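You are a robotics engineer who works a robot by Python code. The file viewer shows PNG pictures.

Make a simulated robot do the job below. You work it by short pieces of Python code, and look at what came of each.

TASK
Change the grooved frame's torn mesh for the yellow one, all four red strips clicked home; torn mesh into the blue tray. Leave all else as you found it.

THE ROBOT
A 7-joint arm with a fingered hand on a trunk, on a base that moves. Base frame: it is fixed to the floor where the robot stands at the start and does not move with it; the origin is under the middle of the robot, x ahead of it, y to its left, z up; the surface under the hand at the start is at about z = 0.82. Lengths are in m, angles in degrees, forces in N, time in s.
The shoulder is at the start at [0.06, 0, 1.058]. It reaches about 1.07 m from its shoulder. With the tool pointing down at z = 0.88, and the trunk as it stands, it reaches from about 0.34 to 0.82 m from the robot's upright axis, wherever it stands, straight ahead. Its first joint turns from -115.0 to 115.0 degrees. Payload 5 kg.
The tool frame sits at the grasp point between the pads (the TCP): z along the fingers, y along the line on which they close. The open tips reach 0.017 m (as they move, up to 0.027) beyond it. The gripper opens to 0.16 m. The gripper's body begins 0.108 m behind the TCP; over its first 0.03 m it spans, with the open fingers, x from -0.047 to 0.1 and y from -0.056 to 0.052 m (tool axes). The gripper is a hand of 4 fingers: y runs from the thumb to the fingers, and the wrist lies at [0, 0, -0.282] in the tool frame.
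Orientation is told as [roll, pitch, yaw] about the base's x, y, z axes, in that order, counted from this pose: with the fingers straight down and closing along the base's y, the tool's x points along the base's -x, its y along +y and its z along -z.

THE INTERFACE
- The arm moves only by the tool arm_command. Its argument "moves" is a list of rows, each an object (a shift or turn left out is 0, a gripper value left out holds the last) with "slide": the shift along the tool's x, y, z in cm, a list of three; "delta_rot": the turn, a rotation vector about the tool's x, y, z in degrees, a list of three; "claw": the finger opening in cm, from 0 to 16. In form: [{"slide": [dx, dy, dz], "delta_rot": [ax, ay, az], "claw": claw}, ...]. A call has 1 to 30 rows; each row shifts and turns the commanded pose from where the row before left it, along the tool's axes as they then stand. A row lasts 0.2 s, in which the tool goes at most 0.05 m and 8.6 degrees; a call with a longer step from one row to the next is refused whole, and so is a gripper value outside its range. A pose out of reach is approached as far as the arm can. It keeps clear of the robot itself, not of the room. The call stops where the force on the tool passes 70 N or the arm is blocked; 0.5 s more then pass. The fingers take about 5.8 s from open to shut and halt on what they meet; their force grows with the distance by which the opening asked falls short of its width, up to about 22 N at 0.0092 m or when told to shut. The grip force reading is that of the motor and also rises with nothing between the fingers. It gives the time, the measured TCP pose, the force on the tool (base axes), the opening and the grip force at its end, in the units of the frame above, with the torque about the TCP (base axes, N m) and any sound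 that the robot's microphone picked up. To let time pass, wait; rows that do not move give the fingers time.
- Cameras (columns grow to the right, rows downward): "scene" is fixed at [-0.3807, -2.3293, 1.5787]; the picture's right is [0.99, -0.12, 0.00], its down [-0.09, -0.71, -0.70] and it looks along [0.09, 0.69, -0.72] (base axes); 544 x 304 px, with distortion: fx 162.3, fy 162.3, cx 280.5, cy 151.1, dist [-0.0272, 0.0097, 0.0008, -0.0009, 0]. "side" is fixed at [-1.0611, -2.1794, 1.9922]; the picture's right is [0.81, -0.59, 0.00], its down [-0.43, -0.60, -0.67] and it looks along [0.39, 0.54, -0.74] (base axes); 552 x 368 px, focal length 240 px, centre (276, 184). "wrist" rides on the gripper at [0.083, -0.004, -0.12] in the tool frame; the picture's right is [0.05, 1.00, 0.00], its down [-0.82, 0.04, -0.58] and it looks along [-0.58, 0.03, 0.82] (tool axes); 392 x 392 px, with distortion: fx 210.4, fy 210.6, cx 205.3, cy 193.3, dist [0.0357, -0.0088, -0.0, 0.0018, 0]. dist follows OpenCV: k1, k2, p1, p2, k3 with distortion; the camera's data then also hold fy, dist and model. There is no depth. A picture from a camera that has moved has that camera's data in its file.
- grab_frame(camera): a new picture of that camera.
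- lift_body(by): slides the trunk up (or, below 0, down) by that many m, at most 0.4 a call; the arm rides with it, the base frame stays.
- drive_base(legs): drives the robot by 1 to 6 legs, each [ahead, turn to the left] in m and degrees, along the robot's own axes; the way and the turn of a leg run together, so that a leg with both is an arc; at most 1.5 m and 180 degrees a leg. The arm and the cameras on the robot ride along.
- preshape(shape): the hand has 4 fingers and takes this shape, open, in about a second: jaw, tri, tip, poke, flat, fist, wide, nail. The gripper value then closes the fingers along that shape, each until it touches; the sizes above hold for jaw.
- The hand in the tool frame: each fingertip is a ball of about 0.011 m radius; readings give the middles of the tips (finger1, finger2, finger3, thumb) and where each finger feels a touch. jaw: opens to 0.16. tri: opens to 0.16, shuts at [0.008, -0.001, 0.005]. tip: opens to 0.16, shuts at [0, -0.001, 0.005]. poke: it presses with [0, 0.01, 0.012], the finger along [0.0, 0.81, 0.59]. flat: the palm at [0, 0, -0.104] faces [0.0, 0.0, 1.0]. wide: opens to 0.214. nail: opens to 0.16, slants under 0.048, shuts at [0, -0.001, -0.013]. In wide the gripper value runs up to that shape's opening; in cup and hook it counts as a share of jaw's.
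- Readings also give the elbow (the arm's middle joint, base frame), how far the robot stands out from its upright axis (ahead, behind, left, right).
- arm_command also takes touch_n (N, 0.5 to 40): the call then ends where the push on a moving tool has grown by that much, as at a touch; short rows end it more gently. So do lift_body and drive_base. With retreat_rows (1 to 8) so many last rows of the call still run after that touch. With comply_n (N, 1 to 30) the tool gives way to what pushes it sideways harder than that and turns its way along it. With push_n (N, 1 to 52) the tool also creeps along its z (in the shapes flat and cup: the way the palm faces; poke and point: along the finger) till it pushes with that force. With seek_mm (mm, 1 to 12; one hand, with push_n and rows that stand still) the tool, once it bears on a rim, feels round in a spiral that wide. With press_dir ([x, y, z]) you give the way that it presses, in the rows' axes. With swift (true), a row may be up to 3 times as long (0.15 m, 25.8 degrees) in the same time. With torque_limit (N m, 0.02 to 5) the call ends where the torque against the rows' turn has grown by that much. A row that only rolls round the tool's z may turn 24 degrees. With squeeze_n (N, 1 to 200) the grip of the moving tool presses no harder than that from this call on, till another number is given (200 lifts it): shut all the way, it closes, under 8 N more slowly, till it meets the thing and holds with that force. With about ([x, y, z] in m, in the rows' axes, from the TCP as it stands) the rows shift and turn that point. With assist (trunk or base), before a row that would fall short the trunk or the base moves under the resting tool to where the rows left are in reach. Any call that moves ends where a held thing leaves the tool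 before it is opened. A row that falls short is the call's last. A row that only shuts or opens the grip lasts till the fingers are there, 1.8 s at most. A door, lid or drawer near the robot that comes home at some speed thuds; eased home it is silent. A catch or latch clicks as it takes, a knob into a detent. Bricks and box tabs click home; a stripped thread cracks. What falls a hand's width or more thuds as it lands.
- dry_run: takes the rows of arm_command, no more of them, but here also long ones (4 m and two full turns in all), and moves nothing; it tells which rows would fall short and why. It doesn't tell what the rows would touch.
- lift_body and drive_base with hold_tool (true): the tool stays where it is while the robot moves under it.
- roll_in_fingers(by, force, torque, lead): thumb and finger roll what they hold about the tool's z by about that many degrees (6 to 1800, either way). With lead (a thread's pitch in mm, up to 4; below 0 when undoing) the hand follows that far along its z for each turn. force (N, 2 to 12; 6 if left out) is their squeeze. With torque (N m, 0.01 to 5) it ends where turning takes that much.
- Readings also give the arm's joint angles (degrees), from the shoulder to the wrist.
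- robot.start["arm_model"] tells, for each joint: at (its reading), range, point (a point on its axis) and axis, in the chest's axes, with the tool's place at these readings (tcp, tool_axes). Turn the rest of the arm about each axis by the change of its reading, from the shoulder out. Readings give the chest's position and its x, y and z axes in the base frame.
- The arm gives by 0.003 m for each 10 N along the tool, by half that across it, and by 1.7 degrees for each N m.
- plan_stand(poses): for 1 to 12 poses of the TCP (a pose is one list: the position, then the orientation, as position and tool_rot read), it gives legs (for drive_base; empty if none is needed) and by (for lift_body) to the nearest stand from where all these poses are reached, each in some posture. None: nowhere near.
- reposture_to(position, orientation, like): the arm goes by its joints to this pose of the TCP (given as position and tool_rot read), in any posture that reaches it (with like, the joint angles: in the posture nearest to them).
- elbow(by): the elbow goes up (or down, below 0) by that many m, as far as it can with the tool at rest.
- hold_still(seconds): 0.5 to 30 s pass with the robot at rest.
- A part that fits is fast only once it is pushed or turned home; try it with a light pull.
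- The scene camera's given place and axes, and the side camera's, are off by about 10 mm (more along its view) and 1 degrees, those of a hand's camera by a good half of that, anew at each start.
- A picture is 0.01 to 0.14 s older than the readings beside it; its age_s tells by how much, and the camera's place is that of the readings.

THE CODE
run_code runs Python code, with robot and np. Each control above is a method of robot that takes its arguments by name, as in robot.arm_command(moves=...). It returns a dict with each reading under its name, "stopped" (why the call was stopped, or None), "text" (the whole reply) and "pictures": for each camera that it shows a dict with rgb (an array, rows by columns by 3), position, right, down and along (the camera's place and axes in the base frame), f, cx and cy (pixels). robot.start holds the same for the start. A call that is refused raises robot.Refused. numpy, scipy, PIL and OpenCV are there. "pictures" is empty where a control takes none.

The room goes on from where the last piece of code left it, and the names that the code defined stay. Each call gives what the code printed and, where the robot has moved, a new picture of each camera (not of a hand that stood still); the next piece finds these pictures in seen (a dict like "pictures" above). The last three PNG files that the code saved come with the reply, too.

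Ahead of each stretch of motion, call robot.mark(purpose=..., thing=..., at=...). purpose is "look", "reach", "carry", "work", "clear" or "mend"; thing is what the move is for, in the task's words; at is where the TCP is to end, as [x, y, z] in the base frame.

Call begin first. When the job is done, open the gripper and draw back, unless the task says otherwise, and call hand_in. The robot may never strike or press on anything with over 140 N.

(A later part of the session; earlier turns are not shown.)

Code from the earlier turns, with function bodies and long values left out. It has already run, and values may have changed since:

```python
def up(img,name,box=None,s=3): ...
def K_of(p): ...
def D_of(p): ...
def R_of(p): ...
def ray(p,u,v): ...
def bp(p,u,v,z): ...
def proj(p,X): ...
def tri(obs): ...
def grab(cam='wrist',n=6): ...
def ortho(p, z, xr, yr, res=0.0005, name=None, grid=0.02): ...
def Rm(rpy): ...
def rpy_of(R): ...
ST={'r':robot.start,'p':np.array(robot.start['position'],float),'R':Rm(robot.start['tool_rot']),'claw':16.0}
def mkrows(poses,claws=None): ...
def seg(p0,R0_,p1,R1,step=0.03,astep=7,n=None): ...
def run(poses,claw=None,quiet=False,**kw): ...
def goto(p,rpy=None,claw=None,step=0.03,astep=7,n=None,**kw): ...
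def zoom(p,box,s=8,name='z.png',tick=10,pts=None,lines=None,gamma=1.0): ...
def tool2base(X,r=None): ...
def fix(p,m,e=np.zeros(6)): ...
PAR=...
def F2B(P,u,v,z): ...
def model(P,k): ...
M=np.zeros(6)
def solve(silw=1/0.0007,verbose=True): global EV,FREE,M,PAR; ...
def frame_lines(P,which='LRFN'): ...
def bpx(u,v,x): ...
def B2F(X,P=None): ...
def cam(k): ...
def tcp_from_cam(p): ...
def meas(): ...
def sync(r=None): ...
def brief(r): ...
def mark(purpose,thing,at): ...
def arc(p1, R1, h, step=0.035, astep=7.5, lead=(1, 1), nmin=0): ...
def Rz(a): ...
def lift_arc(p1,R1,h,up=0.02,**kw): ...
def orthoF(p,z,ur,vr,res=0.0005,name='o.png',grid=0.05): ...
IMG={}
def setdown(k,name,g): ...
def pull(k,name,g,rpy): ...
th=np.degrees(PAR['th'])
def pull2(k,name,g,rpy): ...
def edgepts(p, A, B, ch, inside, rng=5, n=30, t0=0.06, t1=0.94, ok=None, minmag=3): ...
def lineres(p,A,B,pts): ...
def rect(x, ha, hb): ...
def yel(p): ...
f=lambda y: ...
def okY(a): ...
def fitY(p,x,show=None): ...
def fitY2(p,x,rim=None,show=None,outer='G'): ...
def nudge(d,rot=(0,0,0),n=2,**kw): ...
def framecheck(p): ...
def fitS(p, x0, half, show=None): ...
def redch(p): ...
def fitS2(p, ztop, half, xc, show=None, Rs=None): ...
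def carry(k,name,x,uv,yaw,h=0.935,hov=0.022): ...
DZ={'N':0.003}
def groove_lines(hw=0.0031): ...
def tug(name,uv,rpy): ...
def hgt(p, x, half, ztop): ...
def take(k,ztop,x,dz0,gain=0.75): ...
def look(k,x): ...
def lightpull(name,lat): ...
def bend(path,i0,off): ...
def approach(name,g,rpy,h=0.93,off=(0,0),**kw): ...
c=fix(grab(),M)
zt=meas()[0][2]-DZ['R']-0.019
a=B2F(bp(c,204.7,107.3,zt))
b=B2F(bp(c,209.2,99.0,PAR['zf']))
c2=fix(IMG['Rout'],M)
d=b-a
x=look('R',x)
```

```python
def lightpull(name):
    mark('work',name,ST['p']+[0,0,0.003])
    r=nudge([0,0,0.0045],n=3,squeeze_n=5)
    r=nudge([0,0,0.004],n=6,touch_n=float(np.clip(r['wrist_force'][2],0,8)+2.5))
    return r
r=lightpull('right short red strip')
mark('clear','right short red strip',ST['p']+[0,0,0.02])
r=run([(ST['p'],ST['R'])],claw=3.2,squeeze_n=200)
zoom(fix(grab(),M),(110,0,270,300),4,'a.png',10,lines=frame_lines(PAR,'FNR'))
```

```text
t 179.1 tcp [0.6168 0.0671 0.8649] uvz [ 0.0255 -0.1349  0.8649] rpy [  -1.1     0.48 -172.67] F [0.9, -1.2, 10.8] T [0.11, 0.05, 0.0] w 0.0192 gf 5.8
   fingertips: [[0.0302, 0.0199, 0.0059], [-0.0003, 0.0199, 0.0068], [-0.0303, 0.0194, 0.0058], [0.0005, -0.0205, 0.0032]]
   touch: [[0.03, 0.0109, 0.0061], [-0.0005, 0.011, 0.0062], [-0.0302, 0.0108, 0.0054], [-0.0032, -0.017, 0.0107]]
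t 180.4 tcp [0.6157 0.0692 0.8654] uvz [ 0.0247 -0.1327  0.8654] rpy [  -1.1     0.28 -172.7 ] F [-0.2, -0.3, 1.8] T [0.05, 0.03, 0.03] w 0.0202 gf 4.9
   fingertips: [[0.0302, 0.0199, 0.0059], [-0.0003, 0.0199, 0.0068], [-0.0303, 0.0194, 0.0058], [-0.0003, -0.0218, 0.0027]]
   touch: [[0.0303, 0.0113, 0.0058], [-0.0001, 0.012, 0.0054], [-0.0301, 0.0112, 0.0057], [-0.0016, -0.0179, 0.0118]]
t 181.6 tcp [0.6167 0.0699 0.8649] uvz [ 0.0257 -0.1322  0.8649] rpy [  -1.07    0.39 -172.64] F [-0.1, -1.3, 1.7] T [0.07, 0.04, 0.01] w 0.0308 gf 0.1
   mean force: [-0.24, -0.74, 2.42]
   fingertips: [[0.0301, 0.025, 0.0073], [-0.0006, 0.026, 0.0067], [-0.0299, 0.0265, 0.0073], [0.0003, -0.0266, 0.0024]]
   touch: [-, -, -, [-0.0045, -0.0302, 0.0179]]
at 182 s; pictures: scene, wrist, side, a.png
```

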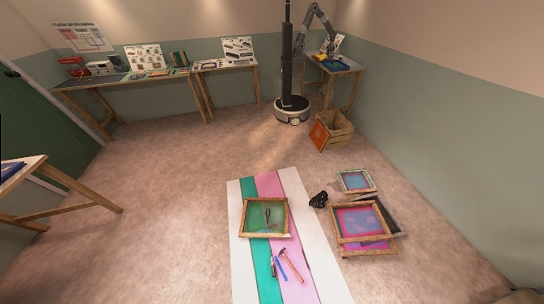

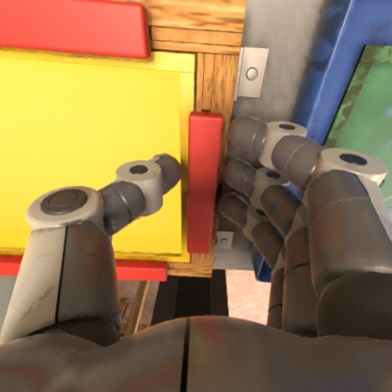

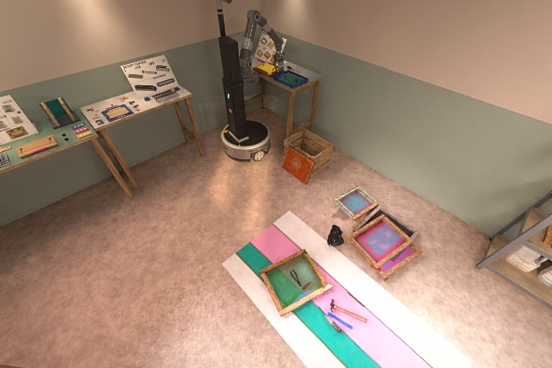

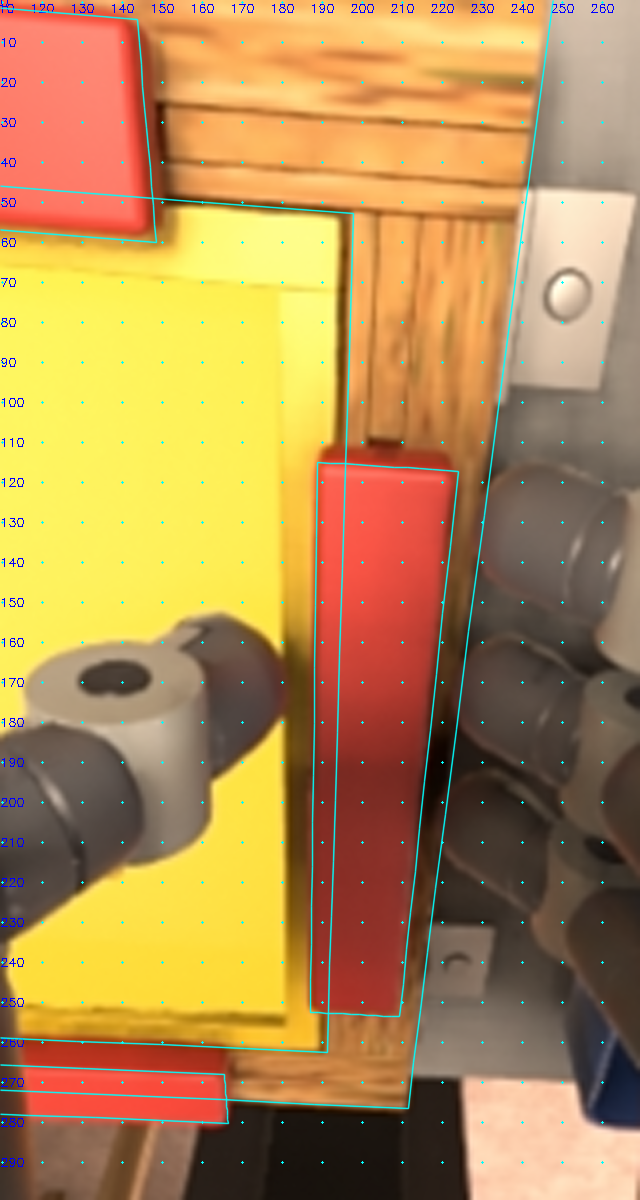

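```python
mark('work','right short red strip',meas()[0]+[0,0,0.006])
r=run([(ST['p'],ST['R'])],claw=1.0,squeeze_n=3.5,quiet=True)
r=nudge([0,0,0.007],n=6,touch_n=5)
zoom(fix(grab(),M),(110,0,270,300),4,'a.png',10,lines=frame_lines(PAR,'FNR'))
```

```text
t 184.3 tcp [0.6159 0.0687 0.8713] uvz [ 0.0248 -0.1333  0.8713] rpy [  -0.78    0.38 -172.69] F [0.2, 0.0, 0.0] T [0.01, 0.0, 0.04] w 0.0162 gf 3.1
   fingertips: [[0.0297, 0.018, 0.0063], [0.0003, 0.0185, 0.0052], [-0.0293, 0.0191, 0.0057], [0.0002, -0.0196, 0.0041]]
   touch: [[0.0295, 0.0106, 0.0113], [-0.0003, 0.0111, 0.0125], [-0.03, 0.0106, 0.0127], [-0.0002, -0.011, 0.0124]]
at 184 s; pictures: scene, wrist, side, a.png
```

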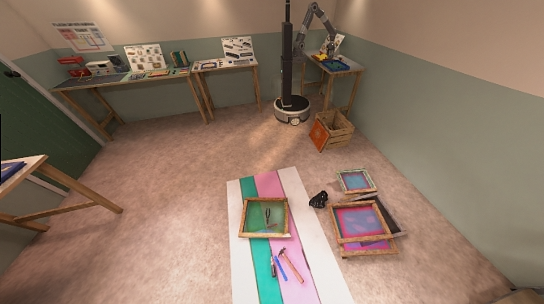

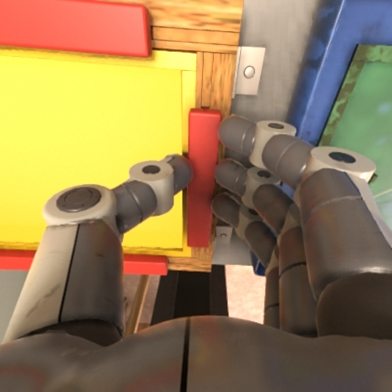

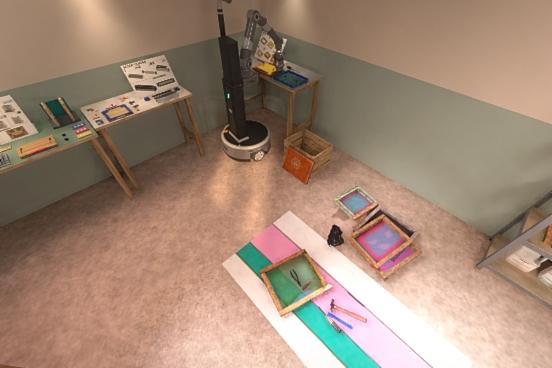

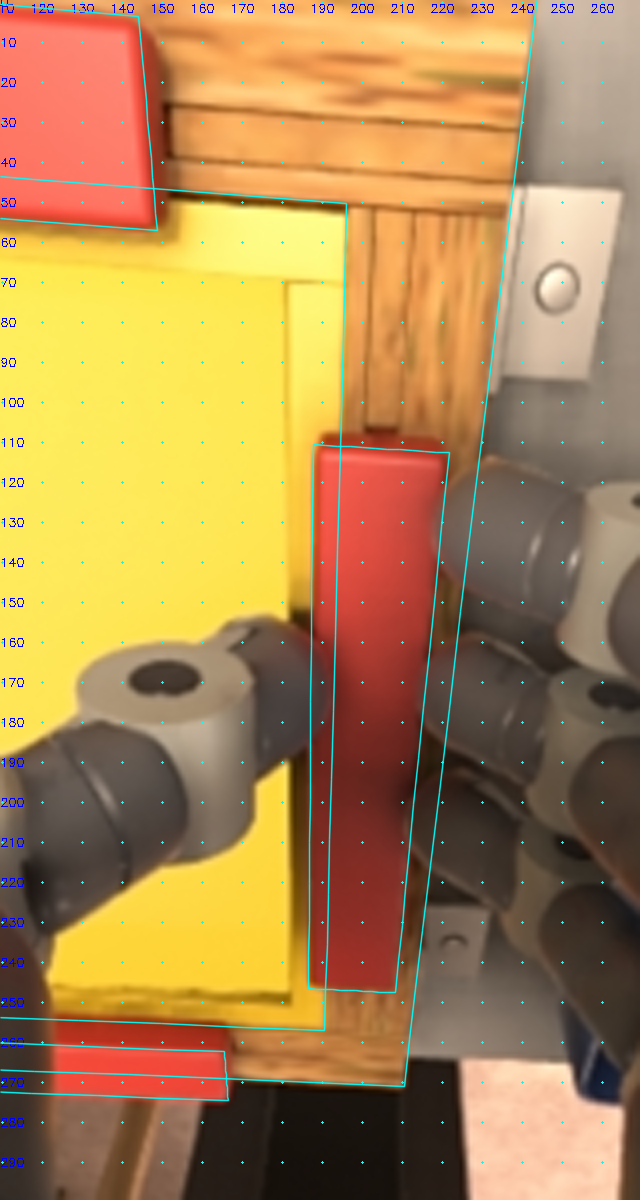

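```python
def approach(name,g,rpy,h=0.93,off=(0,0),**kw):
    mark('reach',name,g); sync(); R=Rm(rpy)
    path=bend(lift_arc(g+[0,0,0.045],R,h,up=0.025,**kw),2,off)+[(g+[0,0,0.031],R),(g+[0,0,0.024],R)]
    return run(path,claw=3.4,squeeze_n=200)
r=approach('left short red strip',F2B(PAR,0.1085,0.2835,0.848),[-0.8,0,th-90],h=0.93,off=(-0.01,0))
p=grab(); x=fitS2(p,0.843,.065,-.023,'a.png'); print(hgt(p,x,.065,0.843))
```

```text
t 188.1 tcp [0.6435 0.4927 0.8749] uvz [0.1093 0.2832 0.8749] rpy [ -0.84   0.15 -82.26] F [-0.5, -0.4, -0.1] T [0.03, 0.04, -0.04] w 0.0339 gf 0.0
   fingertips: [[0.03, 0.0272, 0.0061], [-0.0004, 0.0269, 0.0062], [-0.0301, 0.0281, 0.0049], [-0.0001, -0.0294, 0.0037]]
strip xn,xf,y,yaw,w [-0.0236 -0.0245 -0.0023 -0.0341  0.0112] near end [0.107  0.3246 0.843 ] far end [0.1069 0.1937 0.843 ]
0.032323346896442895
at 188 s; pictures: scene, wrist, side, a.png
```

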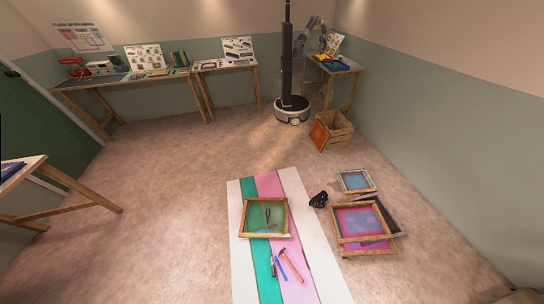

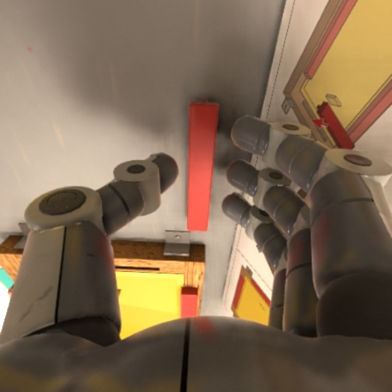

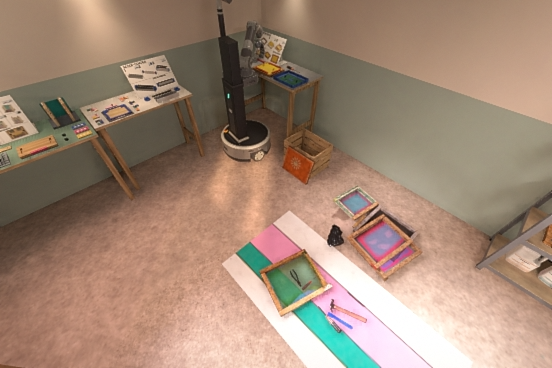

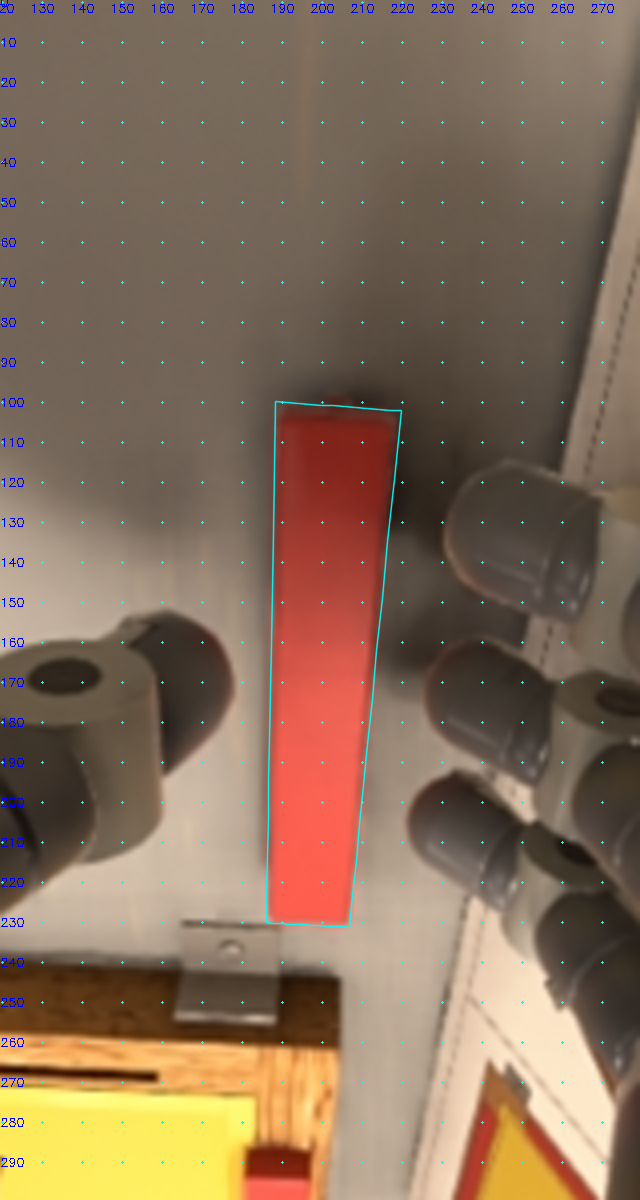

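```python
x=take('L',0.843,x,-0.0262)
if 0.017<ST['r']['gripper_width']<0.023 and DZ['L']<0.0062:
    g=carry('L','left short red strip',x,(0,PAR['b']-0.0005),th,h=0.925,hov=0.014)
    x=look('L',x)
```

```text
t 189.5 tcp [0.6414 0.4929 0.8498] uvz [0.1073 0.2836 0.8498] rpy [ -0.77   0.11 -82.21] F [1.0, 0.0, 0.7] T [-0.01, -0.01, 0.02] w 0.0304 gf 0.0
   fingertips: [[0.0303, 0.0256, 0.0053], [0.0002, 0.025, 0.0054], [-0.0302, 0.0261, 0.0058], [0.0004, -0.0277, 0.0043]]
strip xn,xf,y,yaw,w [-0.0232 -0.0255 -0.0009 -0.2364  0.0112] near end [0.1065 0.3254 0.843 ] far end [0.106  0.1931 0.843 ]
h 0.00625206576072912 0.005714247830703257
t 190.1 tcp [0.6434 0.4938 0.8471] uvz [0.1094 0.2843 0.8471] rpy [ -0.83   0.08 -82.13] F [-0.6, -0.1, 0.2] T [-0.02, 0.02, -0.02] w 0.0304 gf 0.1
   fingertips: [[0.0303, 0.0256, 0.0053], [0.0002, 0.025, 0.0054], [-0.0302, 0.0261, 0.0058], [0.0004, -0.0277, 0.0043]]
strip xn,xf,y,yaw,w [-0.0228 -0.0244 -0.0013 -0.2036  0.0112] near end [0.1082 0.3265 0.843 ] far end [0.108  0.1948 0.843 ]
t 191.5 tcp [0.6433 0.4938 0.847 ] uvz [0.1093 0.2843 0.847 ] rpy [ -0.84   0.1  -82.13] F [-0.7, -0.3, -0.1] T [0.03, -0.04, -0.03] w 0.0197 gf 21.6
   mean force: [-0.03, -0.38, 0.23]
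   fingertips: [[0.0297, 0.0193, 0.0063], [0.0002, 0.0205, 0.0062], [-0.0295, 0.0206, 0.0061], [0.0002, -0.0199, 0.0036]]
   touch: [[0.031, 0.0117, 0.0082], [-0.0002, 0.0121, 0.0079], [-0.0301, 0.0121, 0.0079], [0.0001, -0.0101, 0.0073]]
strip xn,xf,y,yaw,w [-0.0227 -0.0246 -0.0003  0.6374  0.011 ] near end [0.1085 0.3266 0.843 ] far end [0.1102 0.1947 0.843 ]
DZ 0.003685145456212513 0.003363756346924462
t 195.2 tcp [0.5316 0.3256 0.877 ] uvz [-0.0241  0.1326  0.877 ] rpy [-0.72  0.09  6.85] F [-0.3, 0.4, -1.2] T [0.0, 0.01, 0.0] w 0.0196 gf 22.1
   fingertips: [[0.0297, 0.0193, 0.0063], [0.0002, 0.0205, 0.0062], [-0.0295, 0.0206, 0.0061], [0.0002, -0.0199, 0.0036]]
   touch: [[0.0296, 0.011, 0.0076], [0.0002, 0.0126, 0.0077], [-0.03, 0.012, 0.0083], [0.0005, -0.0098, 0.0069]]
strip xn,xf,y,yaw,w [-0.0231 -0.0229 -0.0002  0.8674  0.0108] near end [-0.066   0.1324  0.8733] far end [0.0638 0.1323 0.8733]
at 195 s; pictures: scene, wrist, side, a.png, b.png, c.png
```

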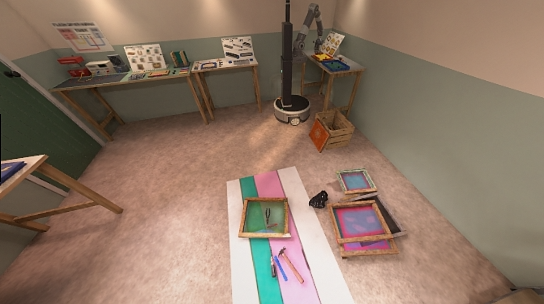

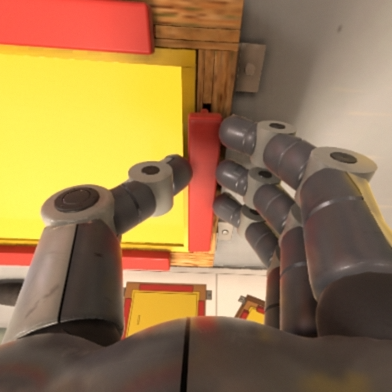

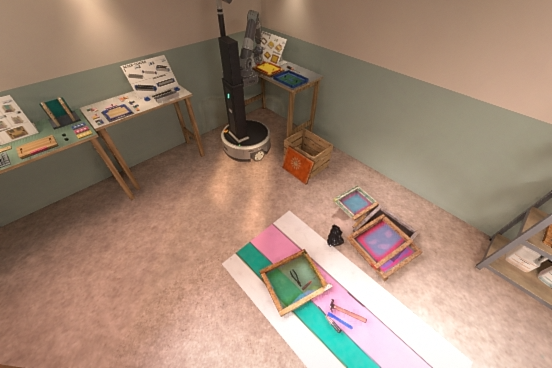

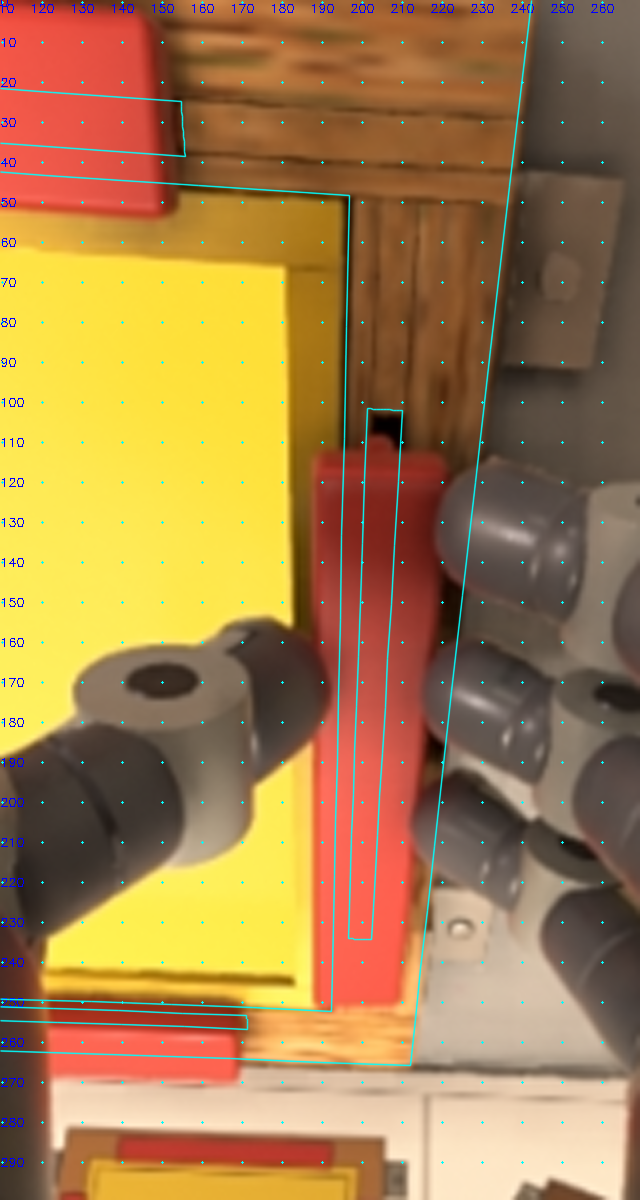

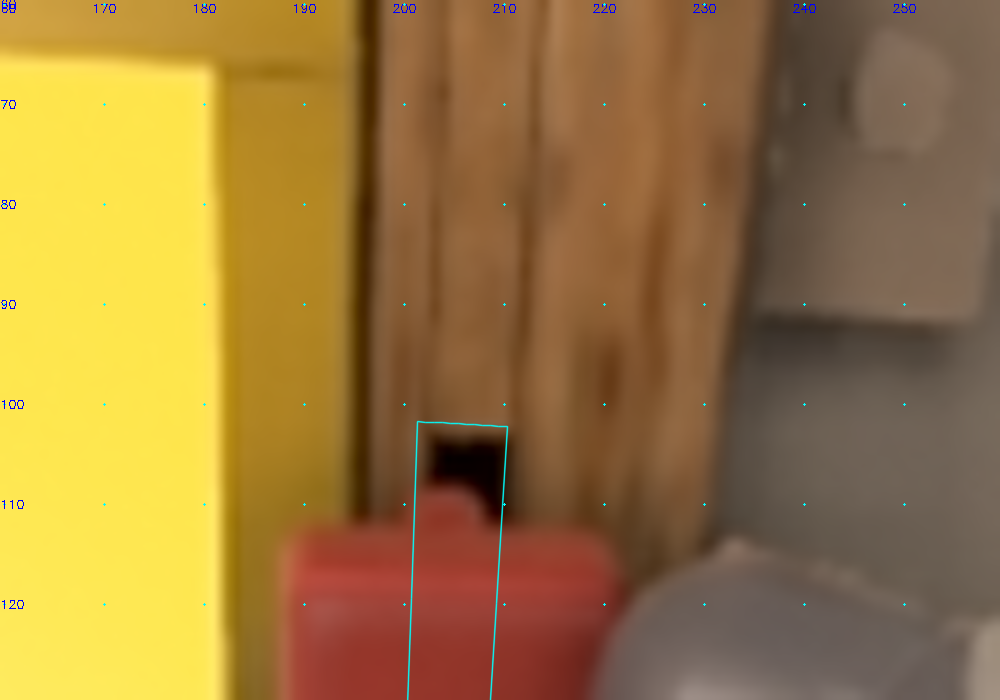

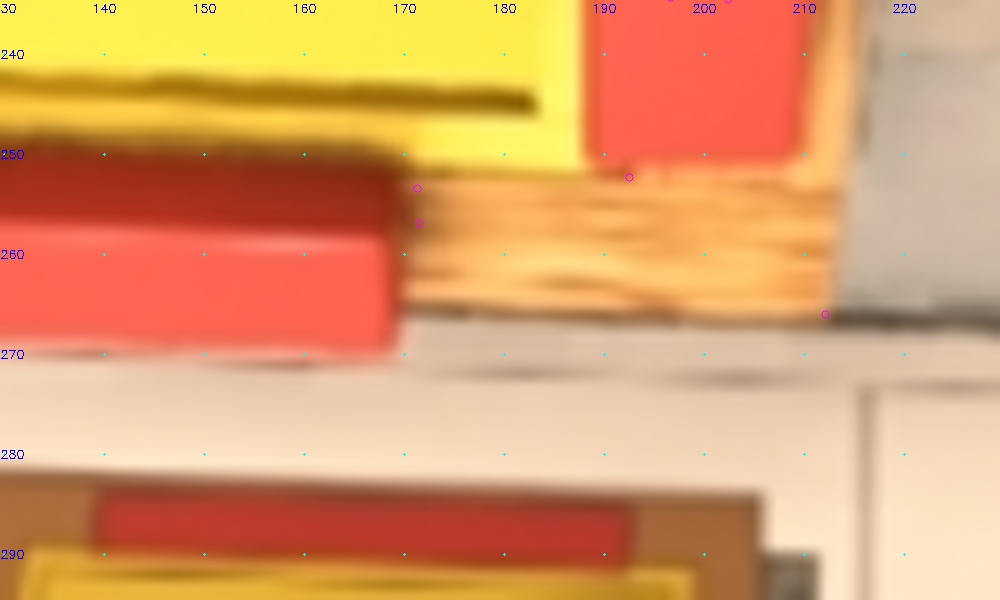

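```python
DZ['L']=0.005
c=fix(grab(),M); zt=meas()[0][2]-DZ['L']-0.019
a=B2F(bp(c,204.3,108.2,zt)); b=B2F(bp(c,206.6,103.0,PAR['zf'])); d=b-a; print(d)
r=nudge([d[0]+0.0014,d[1]-0.0006,-0.001],(1.2,0,0),n=2)
r=nudge([0,0,-0.010],n=6,touch_n=3)
x=look('L',x)
```

```text
[-0.0026  0.0014 -0.0035]
t 196.0 tcp [0.5303 0.3245 0.8756] uvz [-0.0256  0.1318  0.8756] rpy [0.24 0.19 6.76] F [-0.6, 0.1, -0.1] T [-0.03, 0.02, 0.01] w 0.0196 gf 23.0
   fingertips: [[0.0297, 0.0193, 0.0063], [0.0002, 0.0205, 0.0062], [-0.0295, 0.0206, 0.0061], [0.0002, -0.0199, 0.0036]]
   touch: [[0.0298, 0.0115, 0.0082], [0.0, 0.0119, 0.008], [-0.0296, 0.0121, 0.0083], [-0.0008, -0.0097, 0.0072]]
t 197.2 tcp [0.5305 0.3254 0.875 ] uvz [-0.0252  0.1326  0.875 ] rpy [0.24 0.14 6.95] F [0.1, 0.2, 1.2] T [-0.01, -0.02, 0.01] w 0.0196 gf 22.2
   fingertips: [[0.0297, 0.0193, 0.0063], [0.0002, 0.0205, 0.0062], [-0.0295, 0.0206, 0.0061], [0.0002, -0.0199, 0.0036]]
   touch: [[0.0303, 0.0108, 0.0082], [-0.0003, 0.0117, 0.008], [-0.0293, 0.0125, 0.0078], [0.0002, -0.0101, 0.0069]]
   stopped in row 4: the force on the tool changed by as much as was asked; the commanded pose now lies on the row's line, as far along as the tool got
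strip xn,xf,y,yaw,w [-0.0233 -0.0254 -0.0001  0.8771  0.0109] near end [-0.0669  0.1324  0.87  ] far end [0.0652 0.1326 0.87  ]
at 197 s; pictures: scene, wrist, side, a.png, b.png, c.png
```

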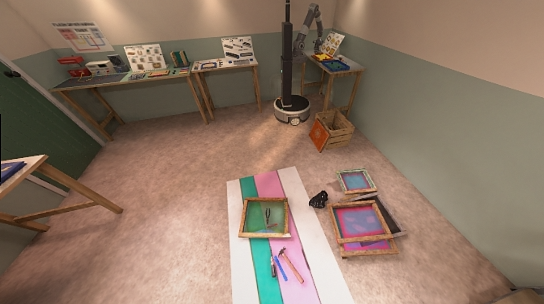

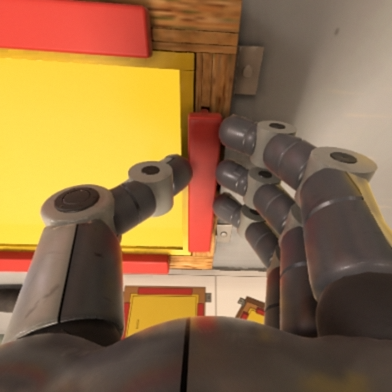

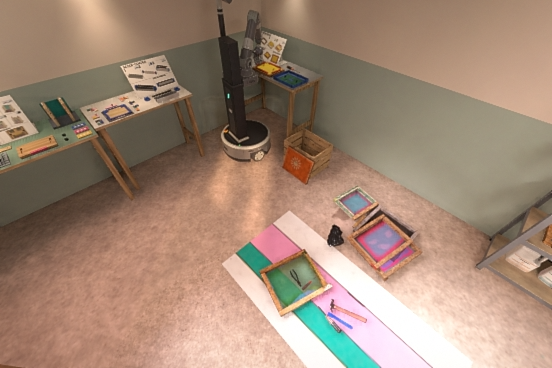

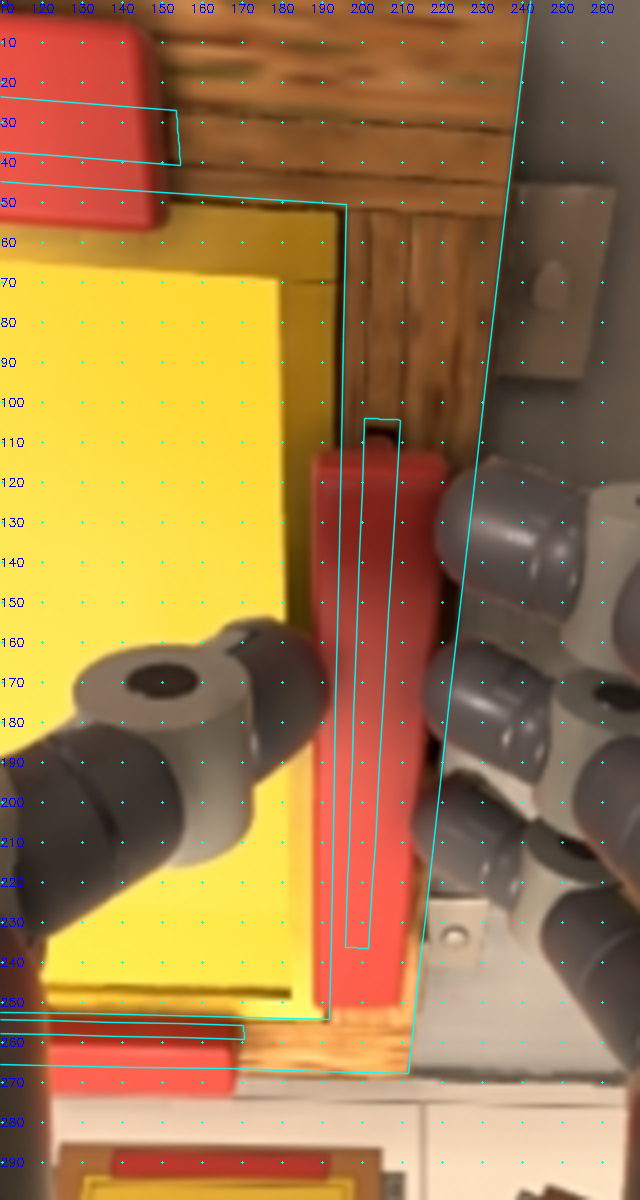

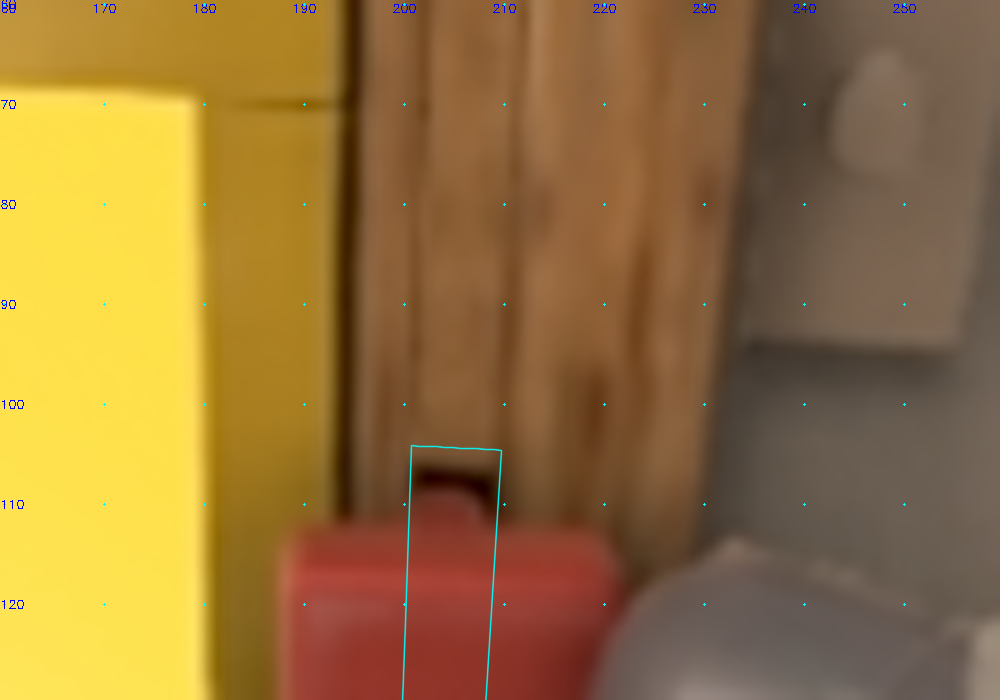

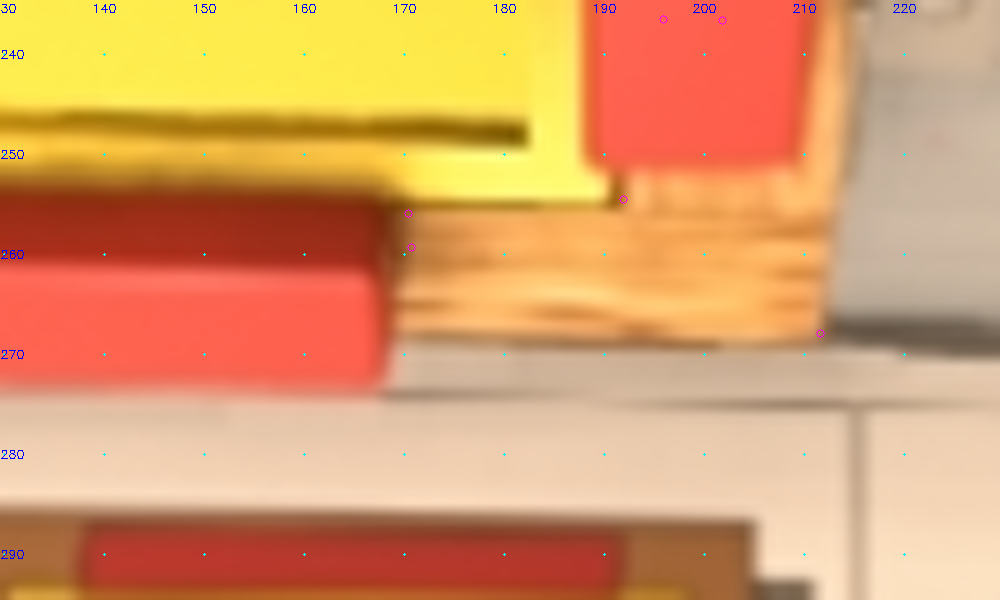

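```python
mark('work','left short red strip',ST['p']+[0,0,-0.007])
r=nudge([-0.0009,0.0002,0],n=5,push_n=4)
if meas()[0][2]<0.8722: r=run([(ST['p'],ST['R'])]*6,push_n=20)
else: r=run([(ST['p'],ST['R'])]*3,push_n=20,seek_mm=2)
x=look('L',x)
```

```text
t 198.4 tcp [0.5298 0.3255 0.8725] uvz [-0.0259  0.1328  0.8725] rpy [0.42 0.15 6.86] F [-0.3, 1.5, 0.0] T [0.07, -0.04, 0.04] w 0.0197 gf 22.0
   fingertips: [[0.0297, 0.0193, 0.0063], [0.0003, 0.0195, 0.0067], [-0.0295, 0.0206, 0.0061], [0.0002, -0.0199, 0.0036]]
   touch: [[0.0296, 0.0106, 0.0084], [-0.0004, 0.0125, 0.0082], [-0.0296, 0.0124, 0.0078], [-0.0005, -0.0104, 0.0063]]
t 200.5 tcp [0.5297 0.3254 0.8667] uvz [-0.026   0.1327  0.8667] rpy [0.46 0.07 6.94] F [-1.8, 0.3, 3.7] T [0.03, 0.01, 0.04] w 0.0199 gf 21.6
   mean force: [-0.29, 0.92, 7.36]
   fingertips: [[0.0297, 0.0193, 0.0063], [-0.0002, 0.0193, 0.005], [-0.0297, 0.0188, 0.005], [0.0002, -0.02, 0.0033]]
   touch: [[0.0296, 0.0113, 0.0073], [-0.0007, 0.0112, 0.0067], [-0.0297, 0.0121, 0.007], [-0.0003, -0.0114, 0.0069]]
   the tool went since the first touch: [0.0004, 0.0003, -0.0006]
   heard: snap
   stopped in row 3: it sank and bears again, or is held from two sides; the commanded pose is now the measured one
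strip xn,xf,y,yaw,w [-0.0238 -0.0257 -0.0006  0.9045  0.011 ] near end [-0.0672  0.132   0.8617] far end [0.0647 0.1323 0.8617]
at 200 s; pictures: scene, wrist, side, a.png, b.png, c.png
```

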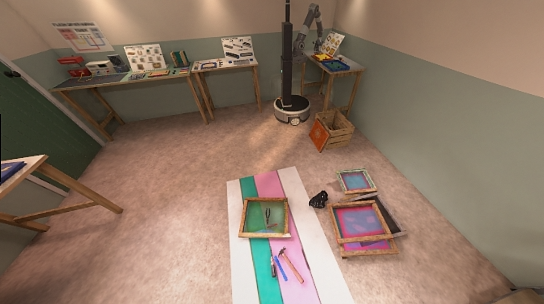

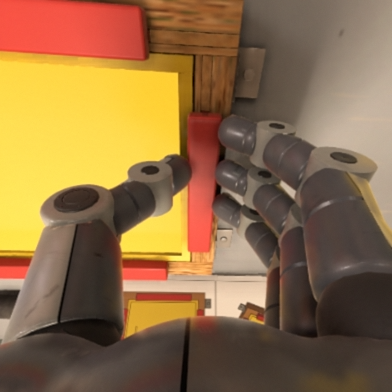

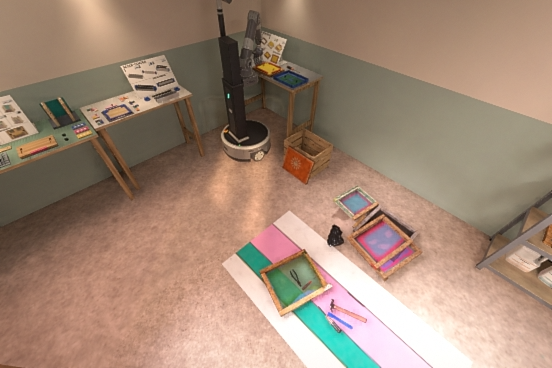

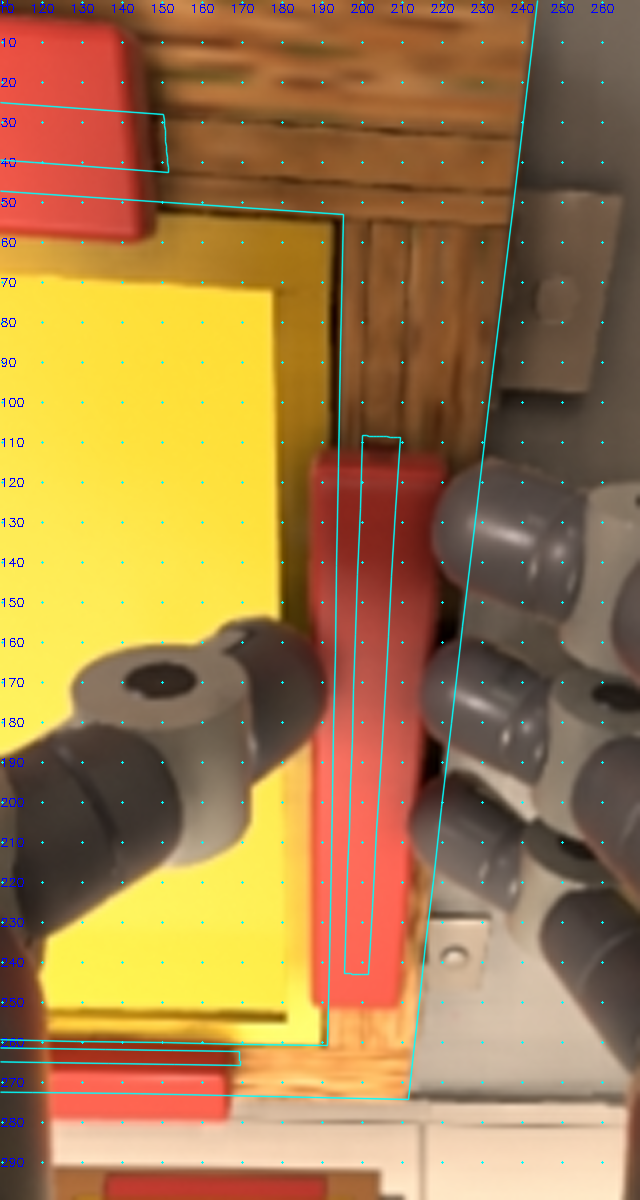

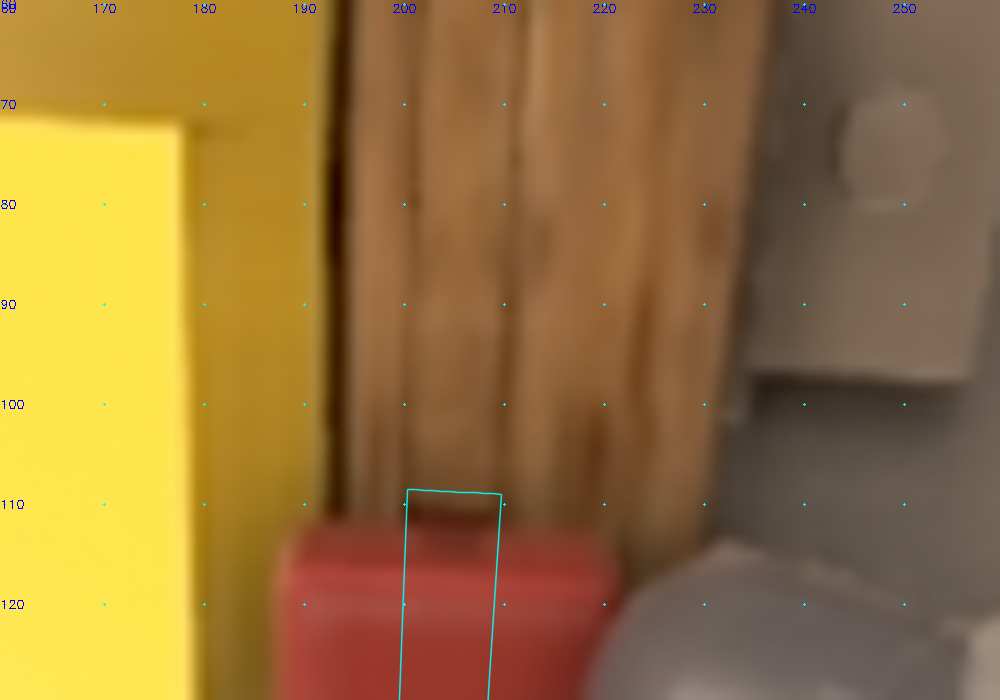

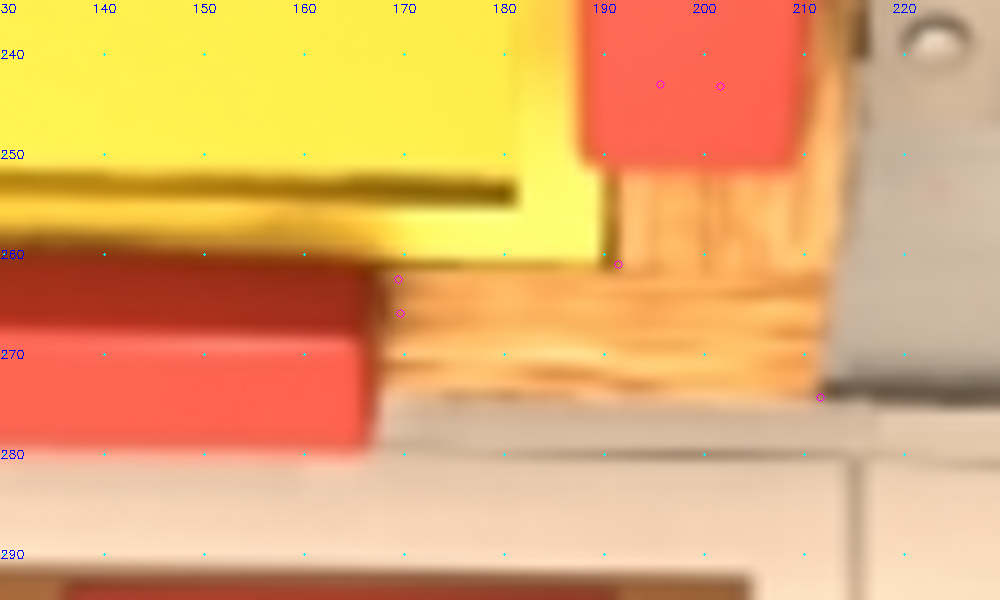

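```python
mark('work','left short red strip',ST['p']+[0,0,0.005])
r=nudge([0,0,0.001],n=2,squeeze_n=4.5)
r=nudge([0,0,0.005],n=6,touch_n=float(np.clip(r['wrist_force'][2],0,4)+2.5))
zoom(fix(grab(),M),(110,0,270,300),4,'a.png',10,lines=frame_lines(PAR,'FNRL'))
```

```text
t 201.3 tcp [0.5285 0.3261 0.8673] uvz [-0.0271  0.1336  0.8673] rpy [0.39 0.09 6.88] F [-0.2, -1.4, 1.8] T [-0.03, 0.01, 0.04] w 0.0199 gf 6.4
   fingertips: [[0.0297, 0.0193, 0.0063], [-0.0001, 0.0199, 0.0058], [-0.0303, 0.0206, 0.0059], [0.0, -0.0208, 0.0036]]
   touch: [[0.0299, 0.01, 0.0084], [0.0006, 0.0104, 0.0082], [-0.0296, 0.0114, 0.0082], [0.0003, -0.0109, 0.0071]]
t 203.0 tcp [0.5291 0.3251 0.8729] uvz [-0.0266  0.1325  0.8729] rpy [ 0.37 -0.    6.92] F [-0.4, 0.3, 0.4] T [-0.04, 0.04, 0.0] w 0.0173 gf 4.8
   fingertips: [[0.0299, 0.0177, 0.0059], [-0.0003, 0.018, 0.0047], [-0.0296, 0.0191, 0.0059], [0.0003, -0.0177, 0.0026]]
   touch: [[0.0295, 0.0109, 0.0119], -, [-0.0304, 0.0111, 0.0106], [-0.0008, -0.0112, 0.0123]]
at 203 s; pictures: scene, wrist, side, a.png
```

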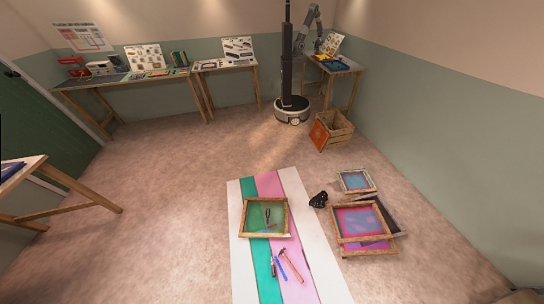

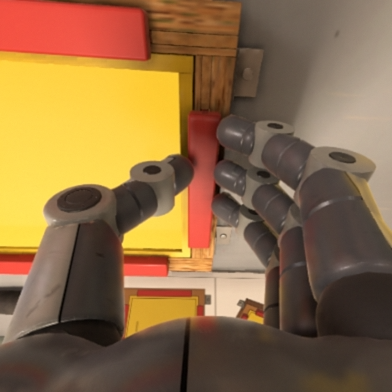

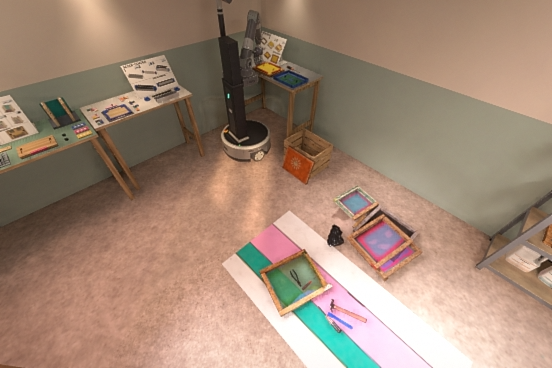

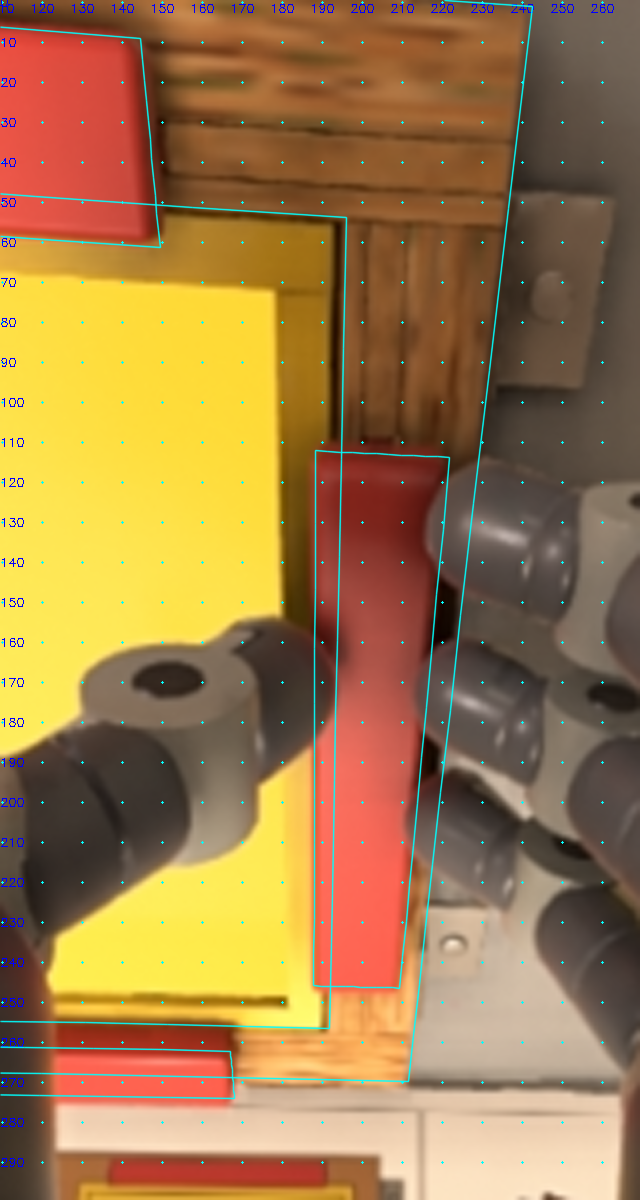

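```python
g=F2B(PAR,-0.01,-0.02,1.05); mark('clear','grooved frame',g)
p0=ST['p'].copy(); R=ST['R']; c1=p0+[0,0,0.12]
path=[((1-t)**2*p0+2*t*(1-t)*c1+t*t*g,R) for t in [0.05]+list(np.linspace(0.13,1,11))]
r=run(path,claw=[3.0,3.0]+[16]*10,squeeze_n=200)
p=grab(); up(p['rgb'],'a.png',s=3); zoom(fix(p,M),(100,20,340,200),5,'b.png',20,lines=frame_lines(PAR,'FNRL')[8:])
up(grab('side',6)['rgb'],'d.png',(235,20,330,100),12)
```

```text
t 205.9 tcp [0.5649 0.176  1.0529] uvz [-0.0113 -0.02    1.0529] rpy [0.55 0.02 6.93] F [0.4, 0.2, 0.7] T [-0.02, 0.01, -0.03] w 0.1601 gf 0.1
   fingertips: [[0.0304, 0.0903, 0.007], [-0.0003, 0.0912, 0.0068], [-0.0302, 0.0901, 0.0077], [0.0002, -0.0921, 0.0035]]
at 206 s; pictures: scene, wrist, side, a.png, b.png, d.png
```

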